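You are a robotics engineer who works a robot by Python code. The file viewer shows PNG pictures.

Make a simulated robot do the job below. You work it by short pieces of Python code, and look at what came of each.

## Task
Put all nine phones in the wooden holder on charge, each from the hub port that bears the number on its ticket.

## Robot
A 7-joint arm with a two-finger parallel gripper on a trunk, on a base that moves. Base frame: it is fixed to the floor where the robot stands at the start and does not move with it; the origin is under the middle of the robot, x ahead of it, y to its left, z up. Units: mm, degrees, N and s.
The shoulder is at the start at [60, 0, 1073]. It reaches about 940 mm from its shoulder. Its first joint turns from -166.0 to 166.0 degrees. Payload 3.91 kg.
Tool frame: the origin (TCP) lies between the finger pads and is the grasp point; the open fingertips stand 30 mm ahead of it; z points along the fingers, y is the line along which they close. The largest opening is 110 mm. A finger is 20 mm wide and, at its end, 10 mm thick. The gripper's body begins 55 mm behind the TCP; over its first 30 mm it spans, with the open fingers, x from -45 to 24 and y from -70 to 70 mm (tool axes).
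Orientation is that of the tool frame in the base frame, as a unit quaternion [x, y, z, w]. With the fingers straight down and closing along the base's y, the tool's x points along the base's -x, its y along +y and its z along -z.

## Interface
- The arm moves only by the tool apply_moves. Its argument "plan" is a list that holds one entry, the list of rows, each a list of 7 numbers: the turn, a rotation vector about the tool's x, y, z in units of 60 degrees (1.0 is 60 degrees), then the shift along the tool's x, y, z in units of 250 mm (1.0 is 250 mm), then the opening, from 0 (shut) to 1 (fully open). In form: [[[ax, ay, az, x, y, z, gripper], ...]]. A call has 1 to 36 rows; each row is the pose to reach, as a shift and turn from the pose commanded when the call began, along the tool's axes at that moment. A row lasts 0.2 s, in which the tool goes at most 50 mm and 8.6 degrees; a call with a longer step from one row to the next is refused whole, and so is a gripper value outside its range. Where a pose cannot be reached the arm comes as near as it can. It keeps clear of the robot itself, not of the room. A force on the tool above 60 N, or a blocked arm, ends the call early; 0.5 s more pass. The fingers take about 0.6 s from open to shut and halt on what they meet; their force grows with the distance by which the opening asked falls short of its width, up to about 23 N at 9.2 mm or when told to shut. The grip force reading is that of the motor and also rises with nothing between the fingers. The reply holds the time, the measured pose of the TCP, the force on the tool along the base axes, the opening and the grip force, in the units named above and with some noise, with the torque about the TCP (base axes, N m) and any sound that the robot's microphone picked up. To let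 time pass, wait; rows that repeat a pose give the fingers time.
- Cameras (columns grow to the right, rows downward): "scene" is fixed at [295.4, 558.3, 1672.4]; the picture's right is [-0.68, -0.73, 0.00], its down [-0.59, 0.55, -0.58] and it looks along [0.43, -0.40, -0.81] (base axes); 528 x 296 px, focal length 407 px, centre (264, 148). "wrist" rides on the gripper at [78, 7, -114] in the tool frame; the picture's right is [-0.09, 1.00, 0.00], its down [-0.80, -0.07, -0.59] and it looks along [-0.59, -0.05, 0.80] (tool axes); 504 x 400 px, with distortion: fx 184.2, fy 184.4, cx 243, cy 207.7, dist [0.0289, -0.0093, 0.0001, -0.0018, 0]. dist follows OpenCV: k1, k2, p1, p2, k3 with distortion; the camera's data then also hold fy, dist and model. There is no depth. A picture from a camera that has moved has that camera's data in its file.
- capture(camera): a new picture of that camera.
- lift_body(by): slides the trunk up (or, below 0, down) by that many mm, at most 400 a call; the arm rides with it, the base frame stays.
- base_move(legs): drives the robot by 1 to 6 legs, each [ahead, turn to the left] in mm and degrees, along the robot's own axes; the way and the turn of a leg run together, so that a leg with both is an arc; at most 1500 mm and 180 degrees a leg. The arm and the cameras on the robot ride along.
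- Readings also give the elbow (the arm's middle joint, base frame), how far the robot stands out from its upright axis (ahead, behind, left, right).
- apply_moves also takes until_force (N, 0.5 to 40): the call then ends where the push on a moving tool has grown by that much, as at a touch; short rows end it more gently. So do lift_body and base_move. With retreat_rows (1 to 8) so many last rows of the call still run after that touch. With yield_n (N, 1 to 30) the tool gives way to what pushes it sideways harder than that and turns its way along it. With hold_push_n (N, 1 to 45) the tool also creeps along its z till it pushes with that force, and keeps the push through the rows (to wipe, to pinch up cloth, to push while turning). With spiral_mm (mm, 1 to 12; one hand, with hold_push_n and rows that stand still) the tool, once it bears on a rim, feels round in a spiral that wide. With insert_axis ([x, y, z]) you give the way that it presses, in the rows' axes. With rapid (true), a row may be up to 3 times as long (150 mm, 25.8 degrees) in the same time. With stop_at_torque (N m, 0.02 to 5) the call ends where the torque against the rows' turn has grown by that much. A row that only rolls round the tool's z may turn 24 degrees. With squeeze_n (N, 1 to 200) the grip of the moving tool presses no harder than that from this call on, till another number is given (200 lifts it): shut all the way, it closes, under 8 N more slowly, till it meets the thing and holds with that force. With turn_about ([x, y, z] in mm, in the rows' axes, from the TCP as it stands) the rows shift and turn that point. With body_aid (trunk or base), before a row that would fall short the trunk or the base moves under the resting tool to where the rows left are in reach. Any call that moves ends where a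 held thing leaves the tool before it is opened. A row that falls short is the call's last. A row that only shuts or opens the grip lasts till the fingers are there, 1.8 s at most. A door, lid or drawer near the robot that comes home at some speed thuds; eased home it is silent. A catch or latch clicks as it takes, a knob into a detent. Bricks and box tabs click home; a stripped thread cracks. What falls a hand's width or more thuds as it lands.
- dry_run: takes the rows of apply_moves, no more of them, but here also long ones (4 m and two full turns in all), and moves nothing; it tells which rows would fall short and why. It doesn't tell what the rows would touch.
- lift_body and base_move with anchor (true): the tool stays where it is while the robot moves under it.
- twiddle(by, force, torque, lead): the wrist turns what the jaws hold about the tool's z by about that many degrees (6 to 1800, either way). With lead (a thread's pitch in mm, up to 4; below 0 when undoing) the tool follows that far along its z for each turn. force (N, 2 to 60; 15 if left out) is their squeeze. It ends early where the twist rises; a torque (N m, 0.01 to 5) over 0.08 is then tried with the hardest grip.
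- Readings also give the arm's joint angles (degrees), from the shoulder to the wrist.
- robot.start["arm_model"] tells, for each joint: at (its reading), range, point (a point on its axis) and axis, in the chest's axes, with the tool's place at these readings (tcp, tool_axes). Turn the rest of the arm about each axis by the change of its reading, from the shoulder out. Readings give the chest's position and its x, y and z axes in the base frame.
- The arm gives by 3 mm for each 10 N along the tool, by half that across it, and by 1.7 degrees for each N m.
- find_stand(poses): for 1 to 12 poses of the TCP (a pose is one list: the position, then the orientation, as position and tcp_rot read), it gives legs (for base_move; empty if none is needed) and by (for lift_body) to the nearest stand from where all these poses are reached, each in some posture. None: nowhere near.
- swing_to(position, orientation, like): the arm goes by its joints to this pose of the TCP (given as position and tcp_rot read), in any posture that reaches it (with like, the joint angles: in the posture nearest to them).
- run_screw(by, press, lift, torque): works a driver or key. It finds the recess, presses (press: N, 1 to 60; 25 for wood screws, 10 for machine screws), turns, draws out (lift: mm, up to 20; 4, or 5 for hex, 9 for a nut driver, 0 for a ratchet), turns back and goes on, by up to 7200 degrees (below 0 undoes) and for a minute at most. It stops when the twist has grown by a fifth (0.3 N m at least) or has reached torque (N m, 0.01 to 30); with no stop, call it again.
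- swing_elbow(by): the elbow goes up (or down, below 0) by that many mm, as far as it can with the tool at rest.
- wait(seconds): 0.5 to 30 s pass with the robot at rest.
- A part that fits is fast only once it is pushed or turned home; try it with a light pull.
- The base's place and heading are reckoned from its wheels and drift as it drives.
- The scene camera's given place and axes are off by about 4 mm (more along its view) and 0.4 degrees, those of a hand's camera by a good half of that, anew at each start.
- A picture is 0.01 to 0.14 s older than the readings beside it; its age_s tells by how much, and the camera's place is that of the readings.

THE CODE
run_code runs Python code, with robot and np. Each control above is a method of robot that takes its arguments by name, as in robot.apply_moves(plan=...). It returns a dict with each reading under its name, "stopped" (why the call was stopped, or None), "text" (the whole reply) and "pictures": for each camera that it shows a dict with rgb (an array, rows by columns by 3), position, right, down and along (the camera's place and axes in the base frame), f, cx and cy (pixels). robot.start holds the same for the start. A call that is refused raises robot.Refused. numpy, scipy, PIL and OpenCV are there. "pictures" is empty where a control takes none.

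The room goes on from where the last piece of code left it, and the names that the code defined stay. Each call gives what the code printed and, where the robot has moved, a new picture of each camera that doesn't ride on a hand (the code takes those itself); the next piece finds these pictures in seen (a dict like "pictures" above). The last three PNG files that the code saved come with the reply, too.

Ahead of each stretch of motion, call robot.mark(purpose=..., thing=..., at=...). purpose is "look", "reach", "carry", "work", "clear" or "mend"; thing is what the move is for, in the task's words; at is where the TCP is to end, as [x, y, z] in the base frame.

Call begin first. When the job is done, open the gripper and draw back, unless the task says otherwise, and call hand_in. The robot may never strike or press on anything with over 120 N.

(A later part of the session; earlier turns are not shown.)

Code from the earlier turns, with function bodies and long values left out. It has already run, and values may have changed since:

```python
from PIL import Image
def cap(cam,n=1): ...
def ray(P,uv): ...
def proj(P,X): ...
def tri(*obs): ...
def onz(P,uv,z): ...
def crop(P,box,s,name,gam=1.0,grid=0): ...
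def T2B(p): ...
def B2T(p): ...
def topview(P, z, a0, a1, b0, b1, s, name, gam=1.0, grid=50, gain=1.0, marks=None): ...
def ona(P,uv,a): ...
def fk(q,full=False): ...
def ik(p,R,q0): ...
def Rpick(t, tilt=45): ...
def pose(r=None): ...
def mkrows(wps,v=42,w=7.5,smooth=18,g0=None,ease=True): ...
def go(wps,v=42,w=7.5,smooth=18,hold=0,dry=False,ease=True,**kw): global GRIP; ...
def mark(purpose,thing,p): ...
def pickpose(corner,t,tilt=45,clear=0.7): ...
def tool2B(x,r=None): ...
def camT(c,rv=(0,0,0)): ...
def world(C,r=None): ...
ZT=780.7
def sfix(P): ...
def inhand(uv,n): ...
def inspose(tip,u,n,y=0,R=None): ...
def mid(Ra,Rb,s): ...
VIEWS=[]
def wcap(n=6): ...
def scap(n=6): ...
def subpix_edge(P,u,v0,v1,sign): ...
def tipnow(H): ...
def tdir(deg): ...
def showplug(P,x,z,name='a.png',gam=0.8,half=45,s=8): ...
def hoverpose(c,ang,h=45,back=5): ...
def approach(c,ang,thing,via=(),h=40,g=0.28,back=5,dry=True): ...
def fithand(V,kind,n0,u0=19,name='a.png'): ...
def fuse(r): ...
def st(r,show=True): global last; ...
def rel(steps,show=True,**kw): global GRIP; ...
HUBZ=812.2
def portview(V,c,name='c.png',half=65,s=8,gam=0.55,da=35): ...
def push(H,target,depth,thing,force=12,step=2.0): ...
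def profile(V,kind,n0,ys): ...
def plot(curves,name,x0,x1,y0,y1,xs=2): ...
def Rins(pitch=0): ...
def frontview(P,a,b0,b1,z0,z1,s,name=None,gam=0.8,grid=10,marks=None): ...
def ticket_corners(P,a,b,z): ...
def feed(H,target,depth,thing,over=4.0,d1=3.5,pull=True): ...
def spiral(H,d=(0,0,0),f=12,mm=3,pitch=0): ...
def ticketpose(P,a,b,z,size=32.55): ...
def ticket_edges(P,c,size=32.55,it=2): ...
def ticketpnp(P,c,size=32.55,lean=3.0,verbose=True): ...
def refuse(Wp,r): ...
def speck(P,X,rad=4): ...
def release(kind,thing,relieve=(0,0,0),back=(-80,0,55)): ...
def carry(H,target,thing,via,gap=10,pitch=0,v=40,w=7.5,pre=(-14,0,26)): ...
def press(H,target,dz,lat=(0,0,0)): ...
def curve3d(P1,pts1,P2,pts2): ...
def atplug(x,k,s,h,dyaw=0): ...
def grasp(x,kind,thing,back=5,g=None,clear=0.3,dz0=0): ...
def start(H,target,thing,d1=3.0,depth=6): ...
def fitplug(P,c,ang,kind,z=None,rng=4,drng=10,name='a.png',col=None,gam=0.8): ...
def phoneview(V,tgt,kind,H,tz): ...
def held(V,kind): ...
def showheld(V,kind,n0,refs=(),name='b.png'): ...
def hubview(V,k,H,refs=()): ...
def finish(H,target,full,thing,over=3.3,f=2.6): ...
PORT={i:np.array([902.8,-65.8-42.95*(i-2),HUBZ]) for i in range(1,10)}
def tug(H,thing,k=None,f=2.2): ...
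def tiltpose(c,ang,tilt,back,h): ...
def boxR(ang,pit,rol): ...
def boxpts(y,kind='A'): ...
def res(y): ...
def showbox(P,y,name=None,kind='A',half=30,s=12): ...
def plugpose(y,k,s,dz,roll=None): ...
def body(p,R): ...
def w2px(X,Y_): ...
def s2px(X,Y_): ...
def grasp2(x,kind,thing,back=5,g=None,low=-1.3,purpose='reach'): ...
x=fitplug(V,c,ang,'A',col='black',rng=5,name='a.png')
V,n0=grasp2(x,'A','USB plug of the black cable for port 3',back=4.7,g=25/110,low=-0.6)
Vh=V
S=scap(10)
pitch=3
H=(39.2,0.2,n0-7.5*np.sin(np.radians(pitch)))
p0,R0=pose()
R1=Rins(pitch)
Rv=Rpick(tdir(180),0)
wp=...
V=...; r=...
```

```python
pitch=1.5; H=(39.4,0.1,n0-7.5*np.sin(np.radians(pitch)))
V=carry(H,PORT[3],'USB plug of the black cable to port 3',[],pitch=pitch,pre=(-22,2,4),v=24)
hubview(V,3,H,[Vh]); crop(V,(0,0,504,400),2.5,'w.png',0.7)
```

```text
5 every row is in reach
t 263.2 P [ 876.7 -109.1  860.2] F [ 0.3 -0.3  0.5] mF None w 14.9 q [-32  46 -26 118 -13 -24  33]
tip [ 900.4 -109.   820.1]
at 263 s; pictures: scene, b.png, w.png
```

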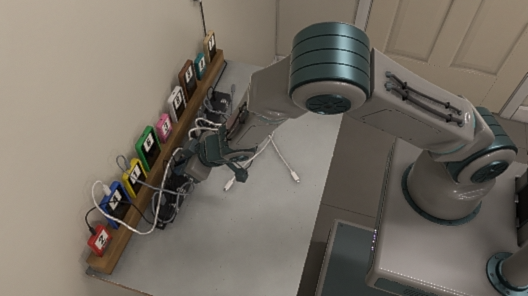

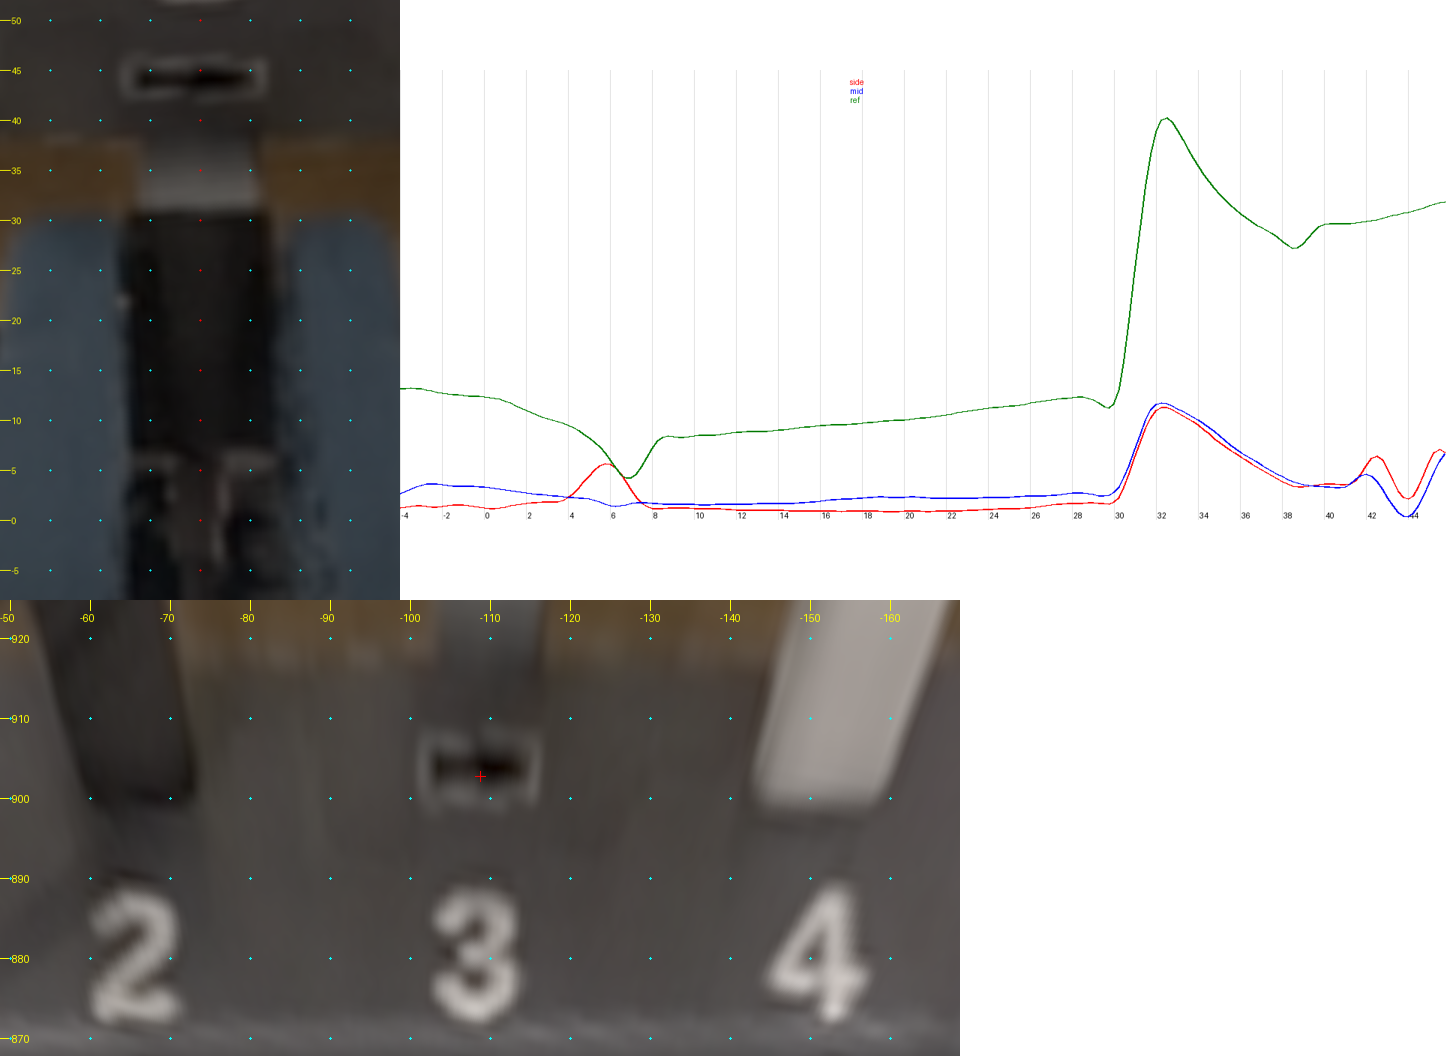

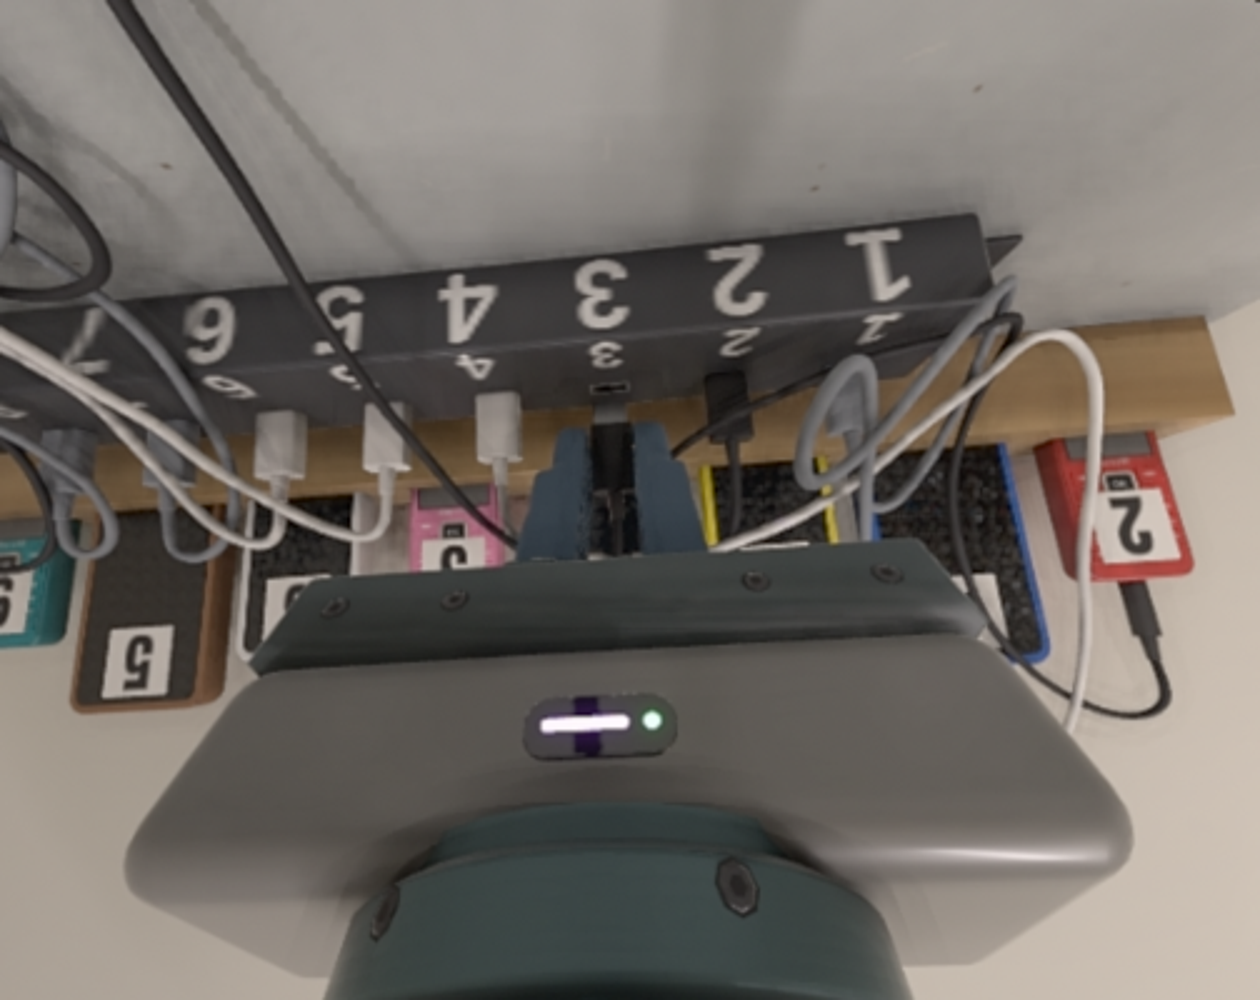

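```python
tg=np.array([902.7,-108.6,HUBZ]); mark('work','USB plug into port 3',pose()[0]+[2,0,-17])
d=tg+[0,0,3.2]-tipnow(H); rel([(d*.6,0),(d,0),(d,0)]); print(tipnow(H))
dep=start(H,tg,'USB plug into port 3',depth=9)
if dep>0.6: F=finish(H,PORT[3],8.8,'USB plug in port 3',f=2.0); print(F)
else:
    V=wcap(); crop(V,(205,135,285,205),10,'a.png',0.7,5)
```

```text
t 263.8 P [ 879.2 -108.6  856.4] F [ 0.3 -0.9  0.1] mF None w 14.9 q [-32  47 -26 118 -13 -24  33]
[ 903.  -108.5  816.3]
t 264.9 P [ 879.  -108.7  850.1] F [-1.6 -0.8  4.1] mF [-1.1  0.3  4.4] w 14.9 q [-32  48 -26 118 -12 -26  33]
start: tip [ 903.  -108.5  810.2] depth 2.0
t 266.4 P [ 878.5 -108.4  843.5] F [ 0.4  0.8 10.6] mF [-0.6  0.4 10.3] w 14.9 q [-32  49 -26 118 -11 -27  33]
    ['heard: snap']
pressed: tip [ 903.  -108.2  803.9] depth 8.3
t 267.3 P [ 879.2 -108.6  844.6] F [2.  1.2 0.3] mF [2.3 0.7 0. ] w 14.9 q [-32  49 -26 117 -12 -26  33]
t 268.0 P [ 878.9 -109.3  844.5] F [ 1.8  2.9 -1.4] mF [ 1.9  1.3 -1.5] w 14.9 q [-31  48 -26 117 -12 -26  33]
pull: rose 0.7
picture change 2.1
[ 1.9  1.3 -1.5]
at 268 s; pictures: scene, a.png
```

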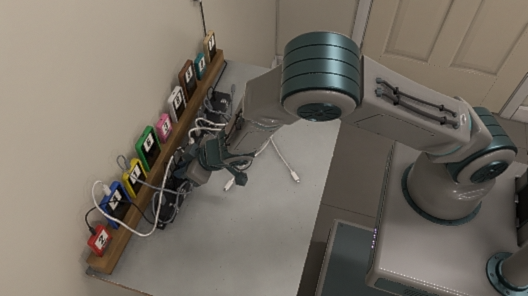

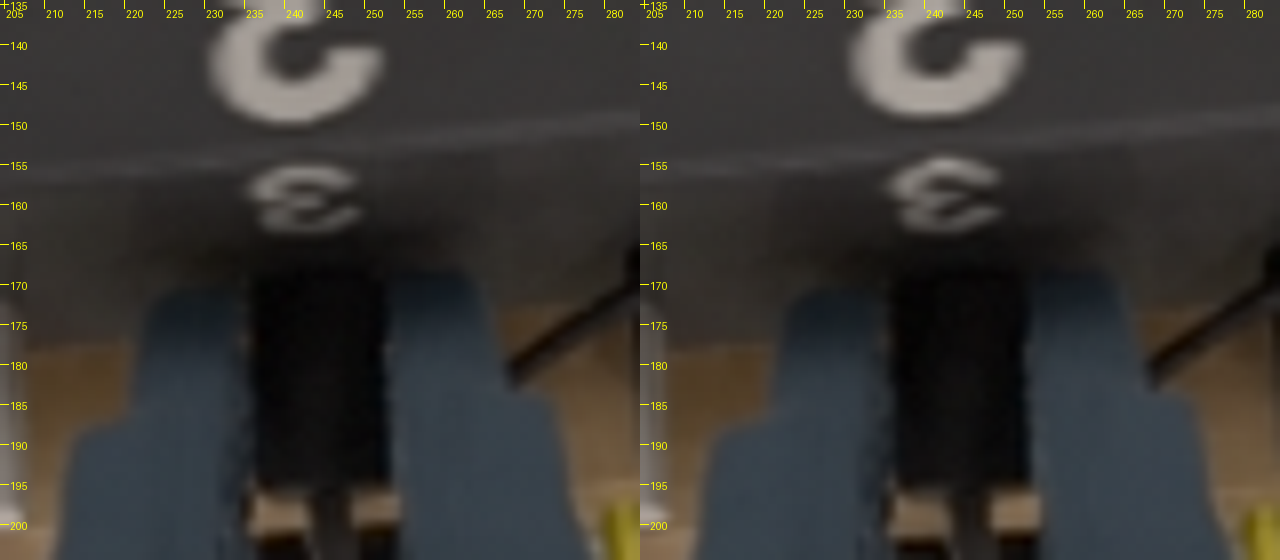

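```python
wp=release('A','USB plug in port 3',(0,0,F[2]/2.5),(-95,0,75))
p0,R0=pose(); g=wp[0][2]
go([(p0+[-32,0,22],R0,g),(p0+[-95,0,75],mid(R0,Rv,0.25),g)],v=34)
V=wcap(10); S=scap(10)
crop(V,(0,0,504,400),2.5,'w.png',0.7)
topview(S,ZT+3,540,1000,-580,-40,2.6,'sv.png',grid=50,gam=0.8)
topview(V,ZT+4,680,900,-330,-60,4,'tv.png',grid=20,gam=0.8)
```

```text
t 270.3 P [ 783.3 -108.8  920.5] F [-0.1  0.5  0.2] mF None w 29.3 q [-32  28 -22 131 -19  -9  33]
at 270 s; pictures: scene, w.png, sv.png, tv.png
```

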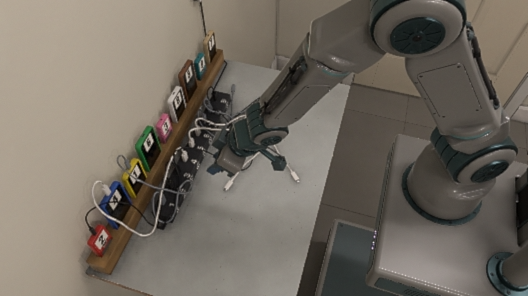

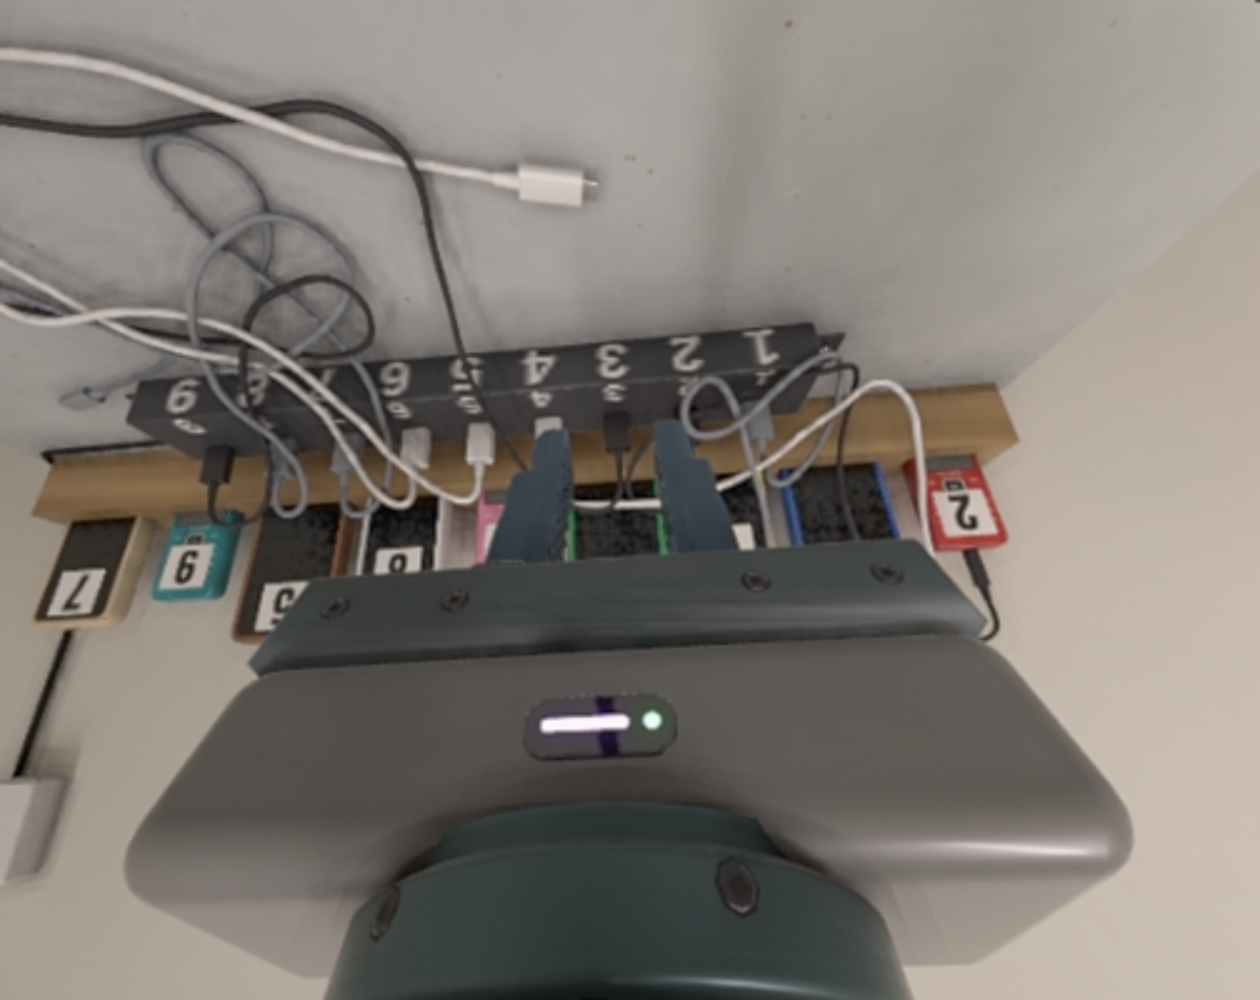

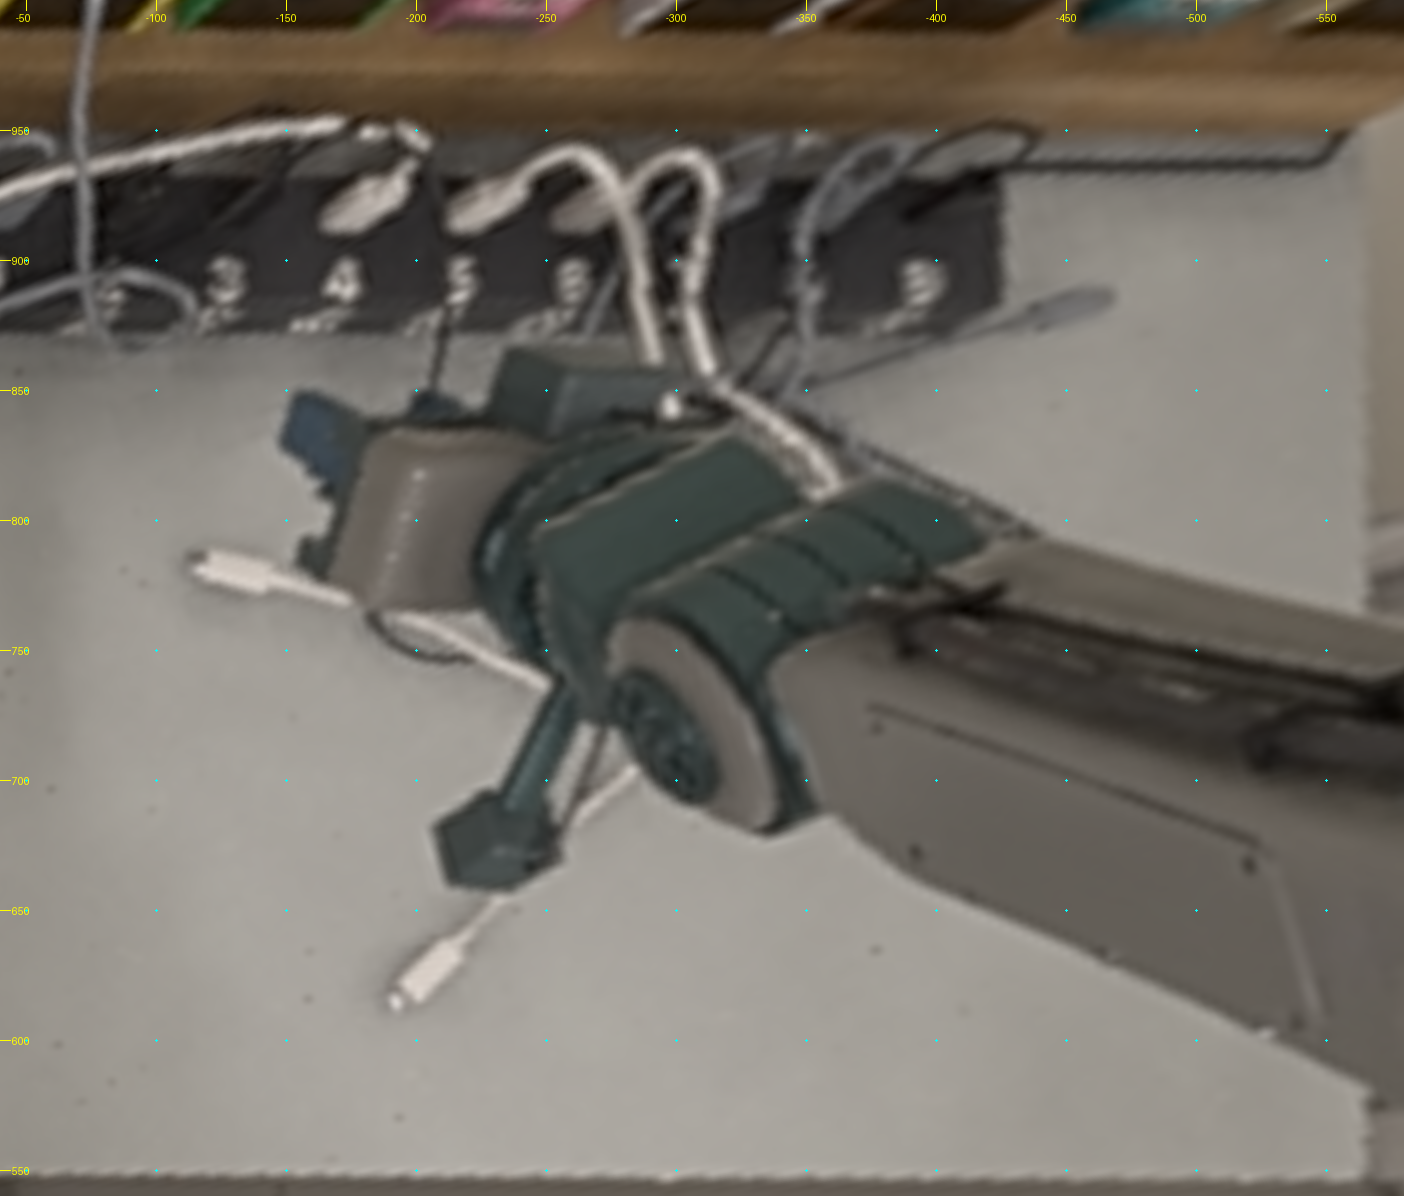

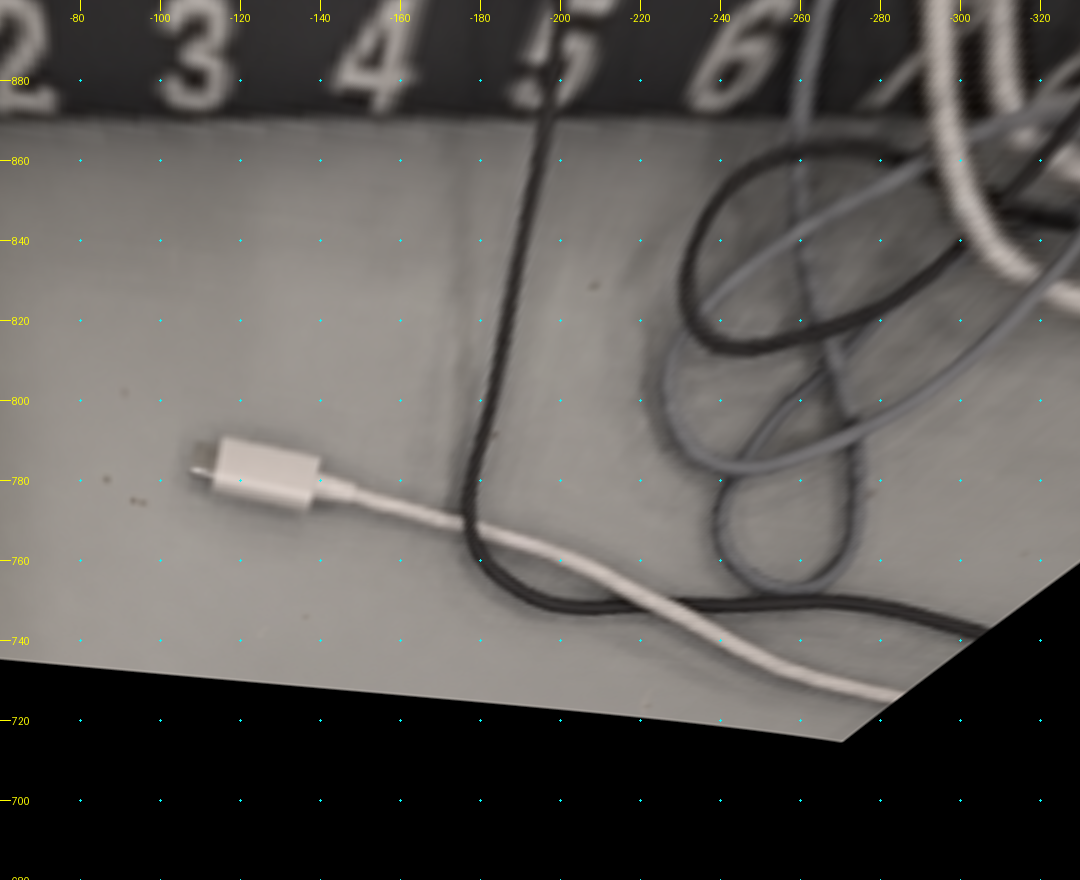

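```python
x=fitplug(V,(782,-126.5),78,'C',name=None)
ph,Rh=hoverpose(x[:2],x[2],32,4.5); p0,R0=pose()
via=[(np.array([772,-128,905]),mid(R0,Rh,0.6),0.25)]
V=approach(x[:2],x[2],'white plug of port 6 for the green phone',via=via,h=32,g=0.25,back=4.5)
x=fitplug(V,x[:2],x[2],'C',name='a.png')
crop(V,(0,0,504,400),2.5,'w.png',0.7)
```

```text
fit a,b,ang,w,l [ 781.1 -126.4   78.1   12.9   25. ] score 3.98
19 every row is in reach
t 274.5 P [ 778.8 -144.5  840.5] F [ 0.1  0.3 -0.2] mF None w 28.0 q [ 44  56  39 114  30  27  55]
fit a,b,ang,w,l [ 779.3 -125.7   77.8   11.7   25. ] score 4.21
at 274 s; pictures: scene, a.png, w.png
```

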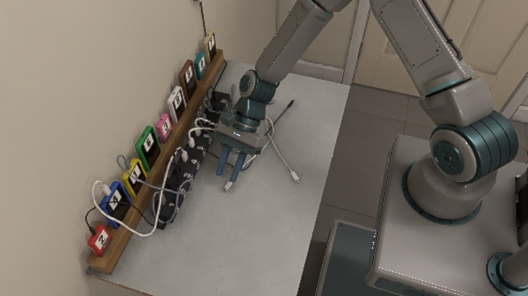

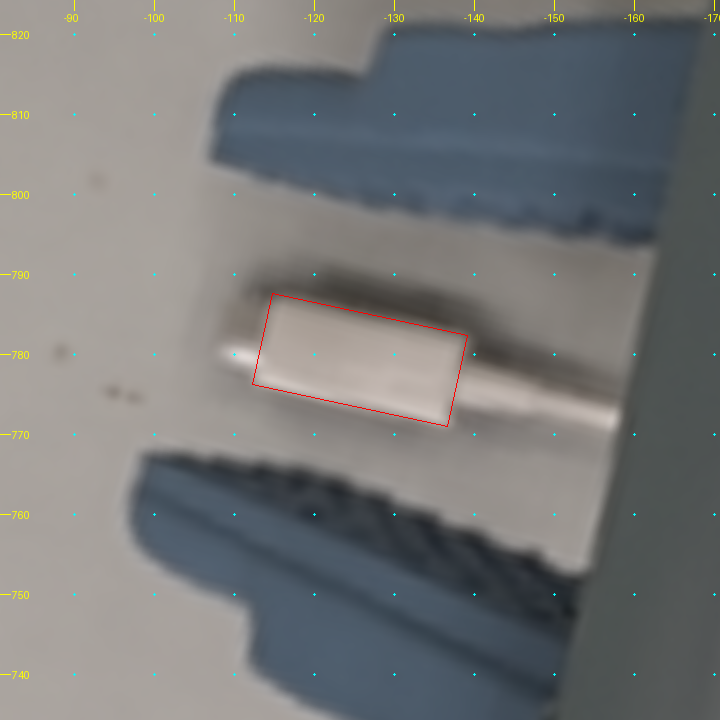

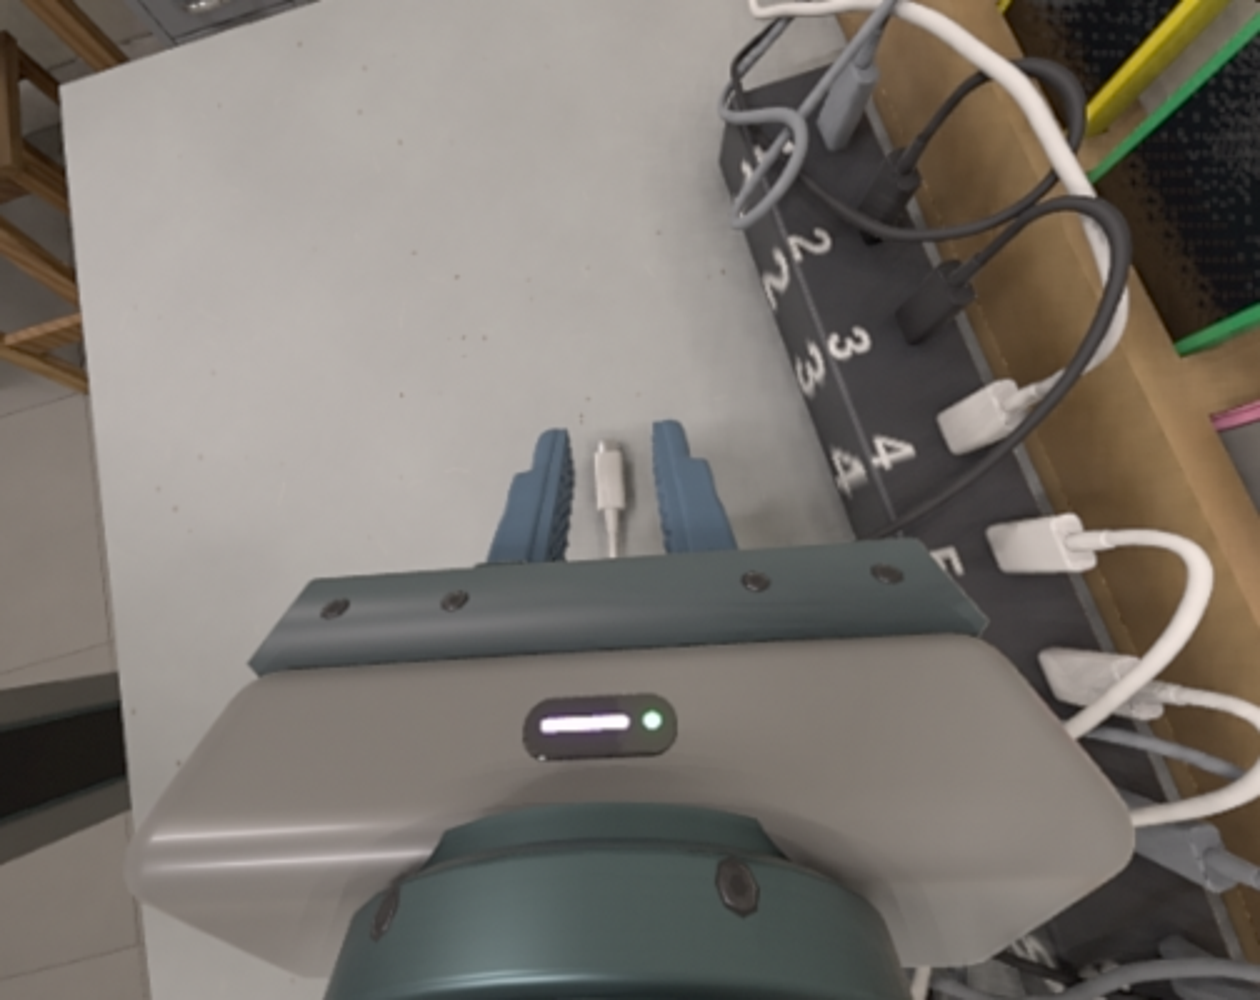

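```python
V,n0=grasp2(x,'C','white plug of port 6 for the green phone',back=4.5,g=22/110,low=-0.6); Vh=V
cidx=[i for i,Q in enumerate(VIEWS) if 11<Q['r']['grip_width']<12.6]
print([(i,VIEWS[i]['r']['grip_width'],np.round(B2T(VIEWS[i]['r']['position']),1)) for i in cidx])
if n0 is not None:
    print(n0); showheld(V,'C',n0,[VIEWS[cidx[0]]])
    I=Image.new('RGB',(480*3,720),'white')
    for j,Q in enumerate([VIEWS[cidx[0]],VIEWS[cidx[1]],V]): I.paste(fithand(Q,'C',-25,name=None),(480*j,0))
    I.save('a.png')
```

```text
t 275.3 P [ 773.3 -144.8  813.2] F [-0.1 -0.8 -0.4] mF None w 21.7 q [ 44  60  38 113  30  24  53]
t 276.2 P [ 775.3 -143.6  808.5] F [0.1 0.2 1.1] mF [ 0. -0.  1.] w 16.8 q [ 43  61  38 113  30  24  53]
height over nominal contact -0.5, fz 1.0
t 277.3 P [ 776.1 -143.7  808.3] F [ 1.1 -0.3  3.5] mF [0.4 0.2 3.5] w 11.0 q [ 44  61  38 113  30  24  52]
grip force 23.2
[]
-25.03
Traceback (most recent call last):
  File "code143", line 5, in <module>
    print(n0); showheld(V,'C',n0,[VIEWS[cidx[0]]])
                                        ~~~~^^^
IndexError: list index out of range
at 277 s; pictures: scene
```

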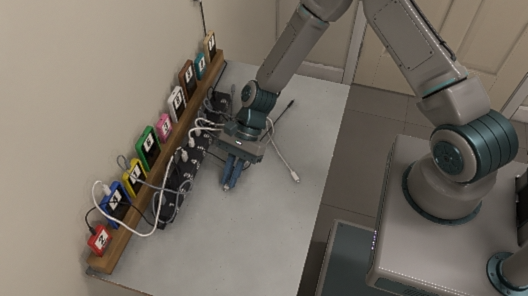

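```python
cidx=[i for i,Q in enumerate(VIEWS) if 4<Q['r']['grip_width']<12.6]
for i in cidx: print(i,VIEWS[i]['r']['grip_width'],np.round(B2T(VIEWS[i]['r']['position']),1))
c2=[i for i in cidx if VIEWS[i]['r']['grip_width']>10.3]
showheld(V,'C',n0,[VIEWS[c2[0]]])
I=Image.new('RGB',(480*3,720),'white')
for j,Q in enumerate([VIEWS[c2[0]],VIEWS[c2[1]],V]): I.paste(fithand(Q,'C',-25,name=None),(480*j,0))
I.save('a.png')
```

```text
16 7.0 [ 605.4 -140.7  809. ]
17 7.0 [943.4 123.5 998.7]
18 7.0 [951.8 120.  940.5]
19 7.0 [950.2 122.  934.5]
20 7.0 [950.2 122.  934.5]
21 7.0 [949.2 121.4 934.8]
22 7.0 [948.3 121.7 936.6]
23 7.0 [945.4 123.2 925.7]
24 7.0 [946.1 123.6 928.1]
25 7.0 [947.1 122.1 925.2]
35 10.9 [861.2  54.7 808.6]
36 10.9 [944.7  42.3 992.6]
37 10.9 [946.2  40.3 973.2]
38 10.9 [947.   41.9 966. ]
39 10.9 [947.   41.6 960.3]
40 10.9 [948.5  41.1 961. ]
42 10.0 [675.5  -2.9 809.5]
43 10.0 [947.3 -37.2 954. ]
44 10.0 [946.1 -36.5 946.4]
45 10.0 [945.4 -36.6 940.6]
46 10.0 [946.6 -37.3 942.3]
106 11.0 [ 776.1 -143.7  808.3]
at 277 s; pictures: b.png, a.png
```

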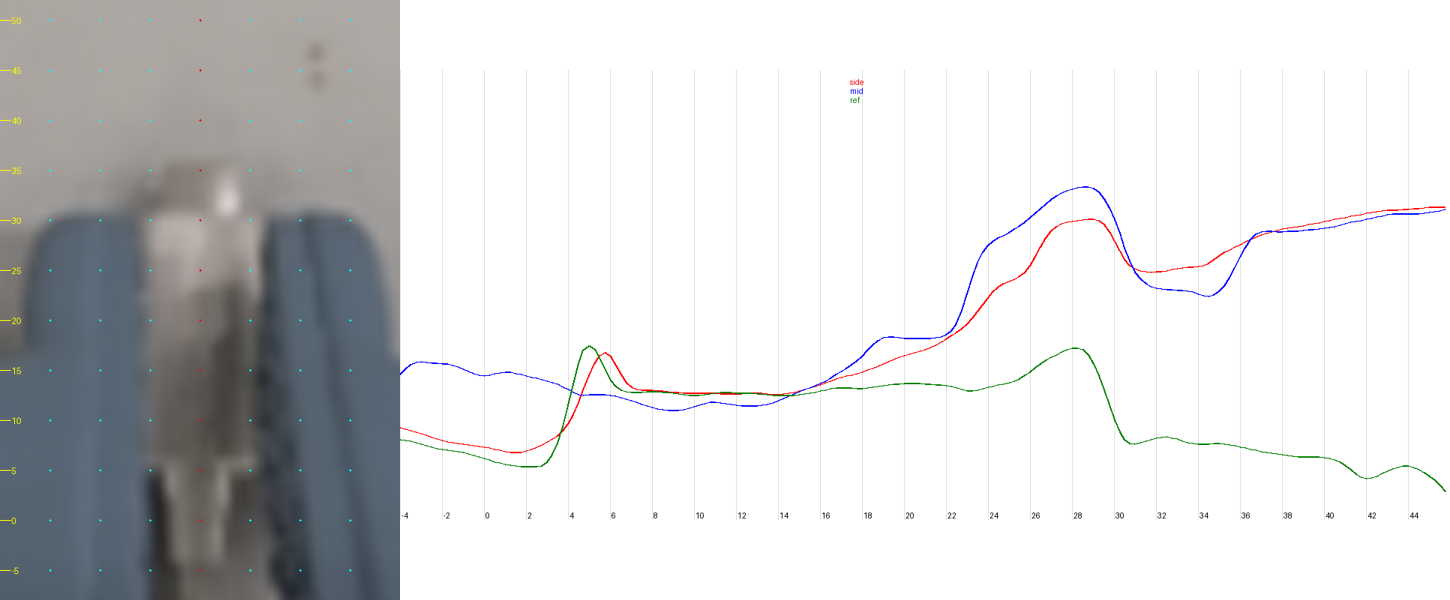

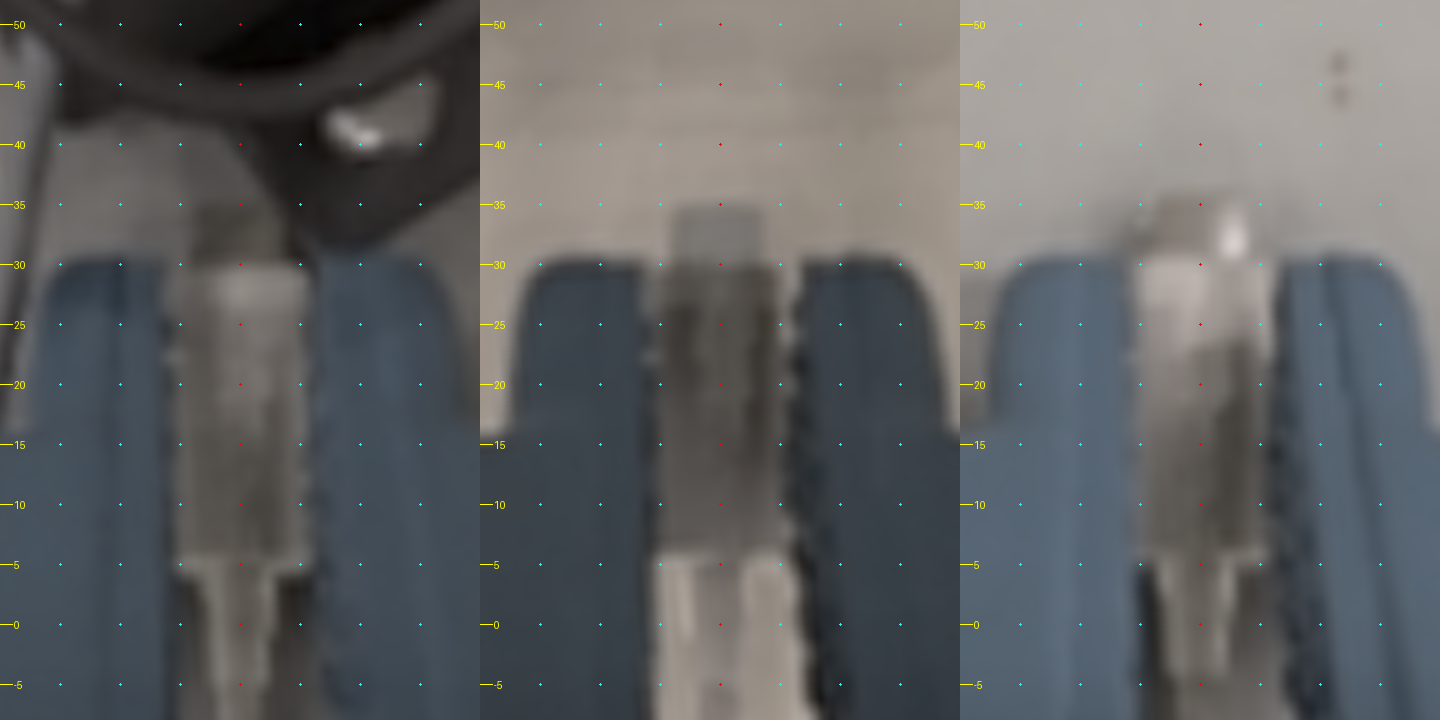

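```python
pitch=1.5; H=(36.3,0.3,-25.2); p0,R0=pose(); R1=Rins(pitch); tg=np.array([971.3,-114.5,930.3])
wp=[(p0+[0,4,40],mid(R0,R1,0.04),0),((790,-138,905),mid(R0,R1,0.4),0),((830,-130,960),mid(R0,R1,0.8),0),((880,-120,995),R1,0)]
r=go(wp,dry=True,w=7)
if 'every row is in reach' in r['text']:
    mark('carry','white plug of port 6 to the green phone',inspose(tg+[0,0,7],H[0],H[2],H[1],R=R1)[0])
    r=go(wp,w=7); V=wcap(8); crop(V,(0,0,504,400),2.5,'w.png',0.7); fithand(V,'C',-25,name='a.png')
    S=scap(10); crop(S,(110,70,330,230),7,'s.png',0.7)
```

```text
20 every row is in reach
t 281.7 P [ 881.1 -120.3  994.9] F [-0.1  0.6 -1.1] mF None w 11.0 q [-26  27 -21 118 -21  -6  32]
at 282 s; pictures: scene, w.png, a.png, s.png
```

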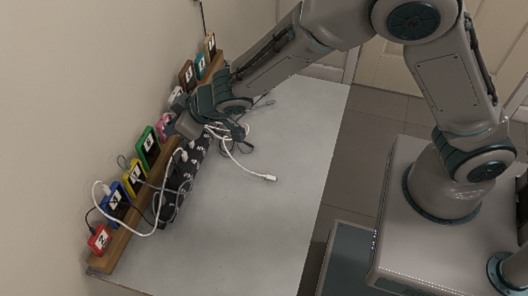

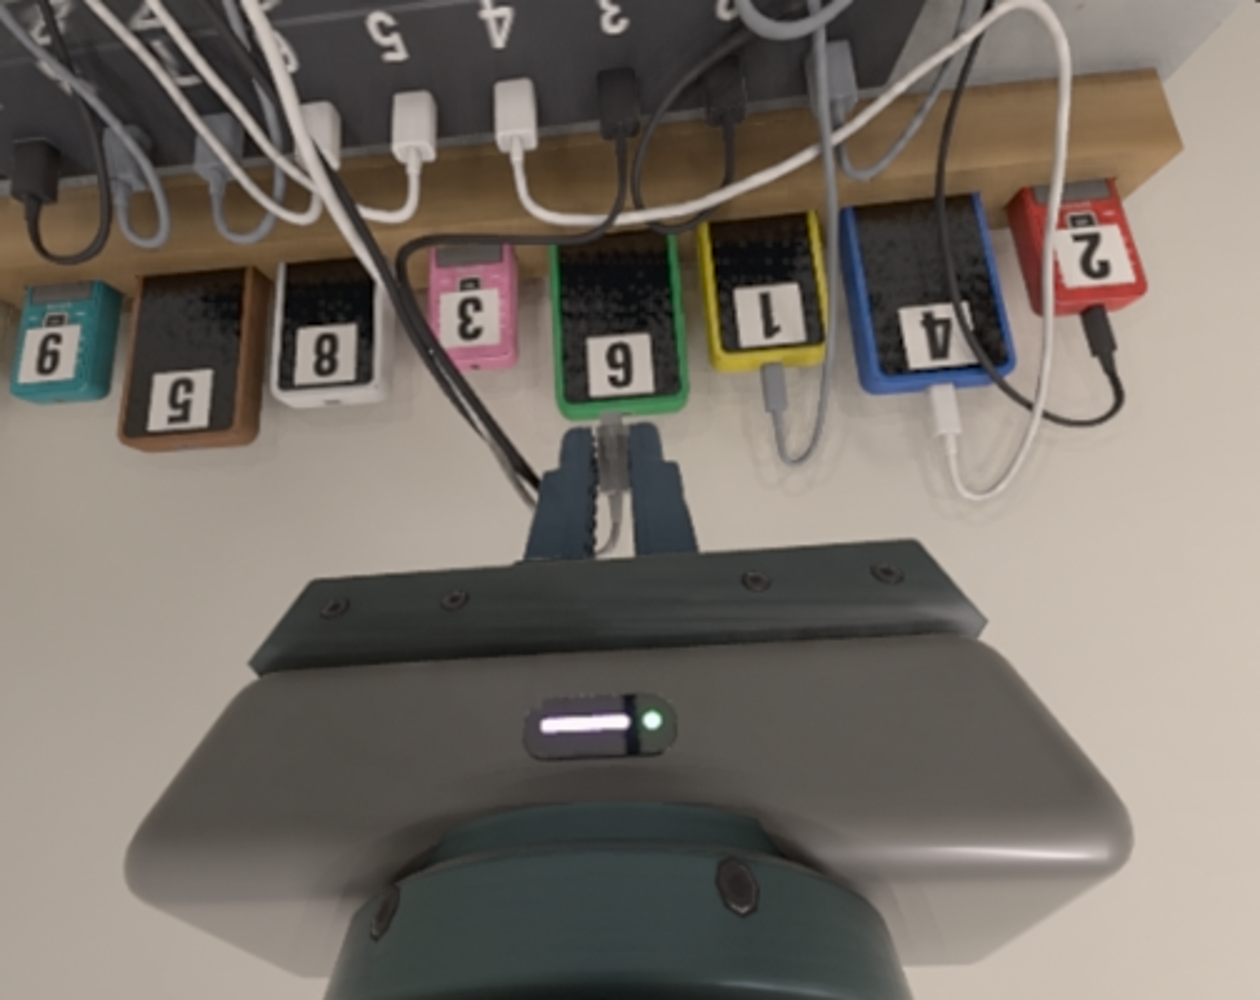

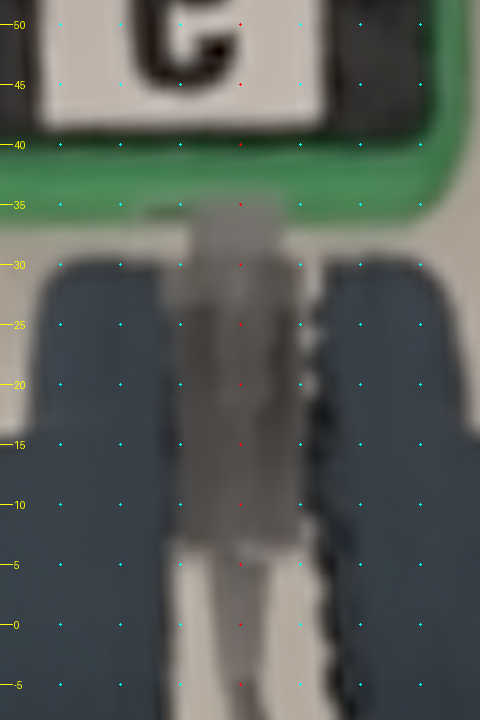

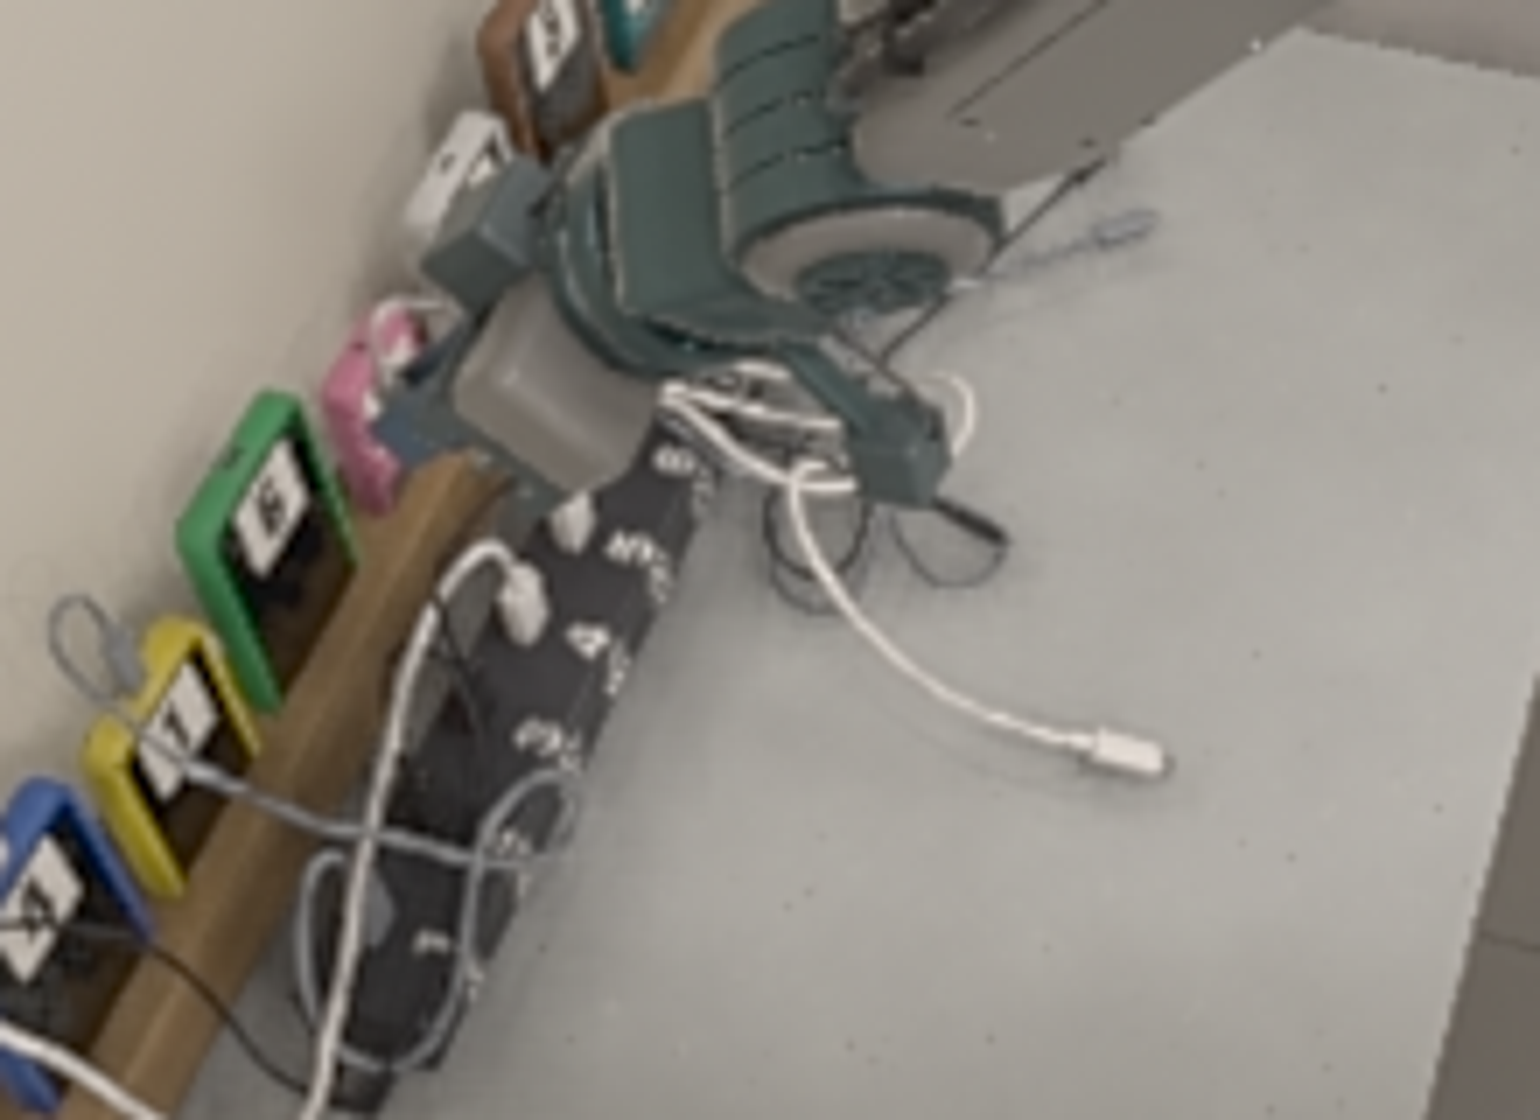

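```python
V=wcap(16); S=scap(24)
crop(V,(60,0,300,240),5.5,None,0.6).rotate(180).save('w.png')
crop(S,(150,90,290,195),11,'s.png',0.7)
r=robot.wait(seconds=0.5); st(r)
print(ticketpnp(V,[968,-114.5,905],lean=0.5))
```

```text
t 282.3 P [ 880.9 -120.3  994.8] F [-0.6 -0.7 -0.4] mF [ 0.2 -0.1 -0.2] w 11.0 q [-26  27 -21 118 -21  -6  32]
ticket [ 967.1 -116.2  905.9    0.    -0.3   -0.8] n 76 rms 0.09
[ 967.1 -116.2  905.9    0.    -0.3   -0.8]
at 282 s; pictures: scene, w.png, s.png
```

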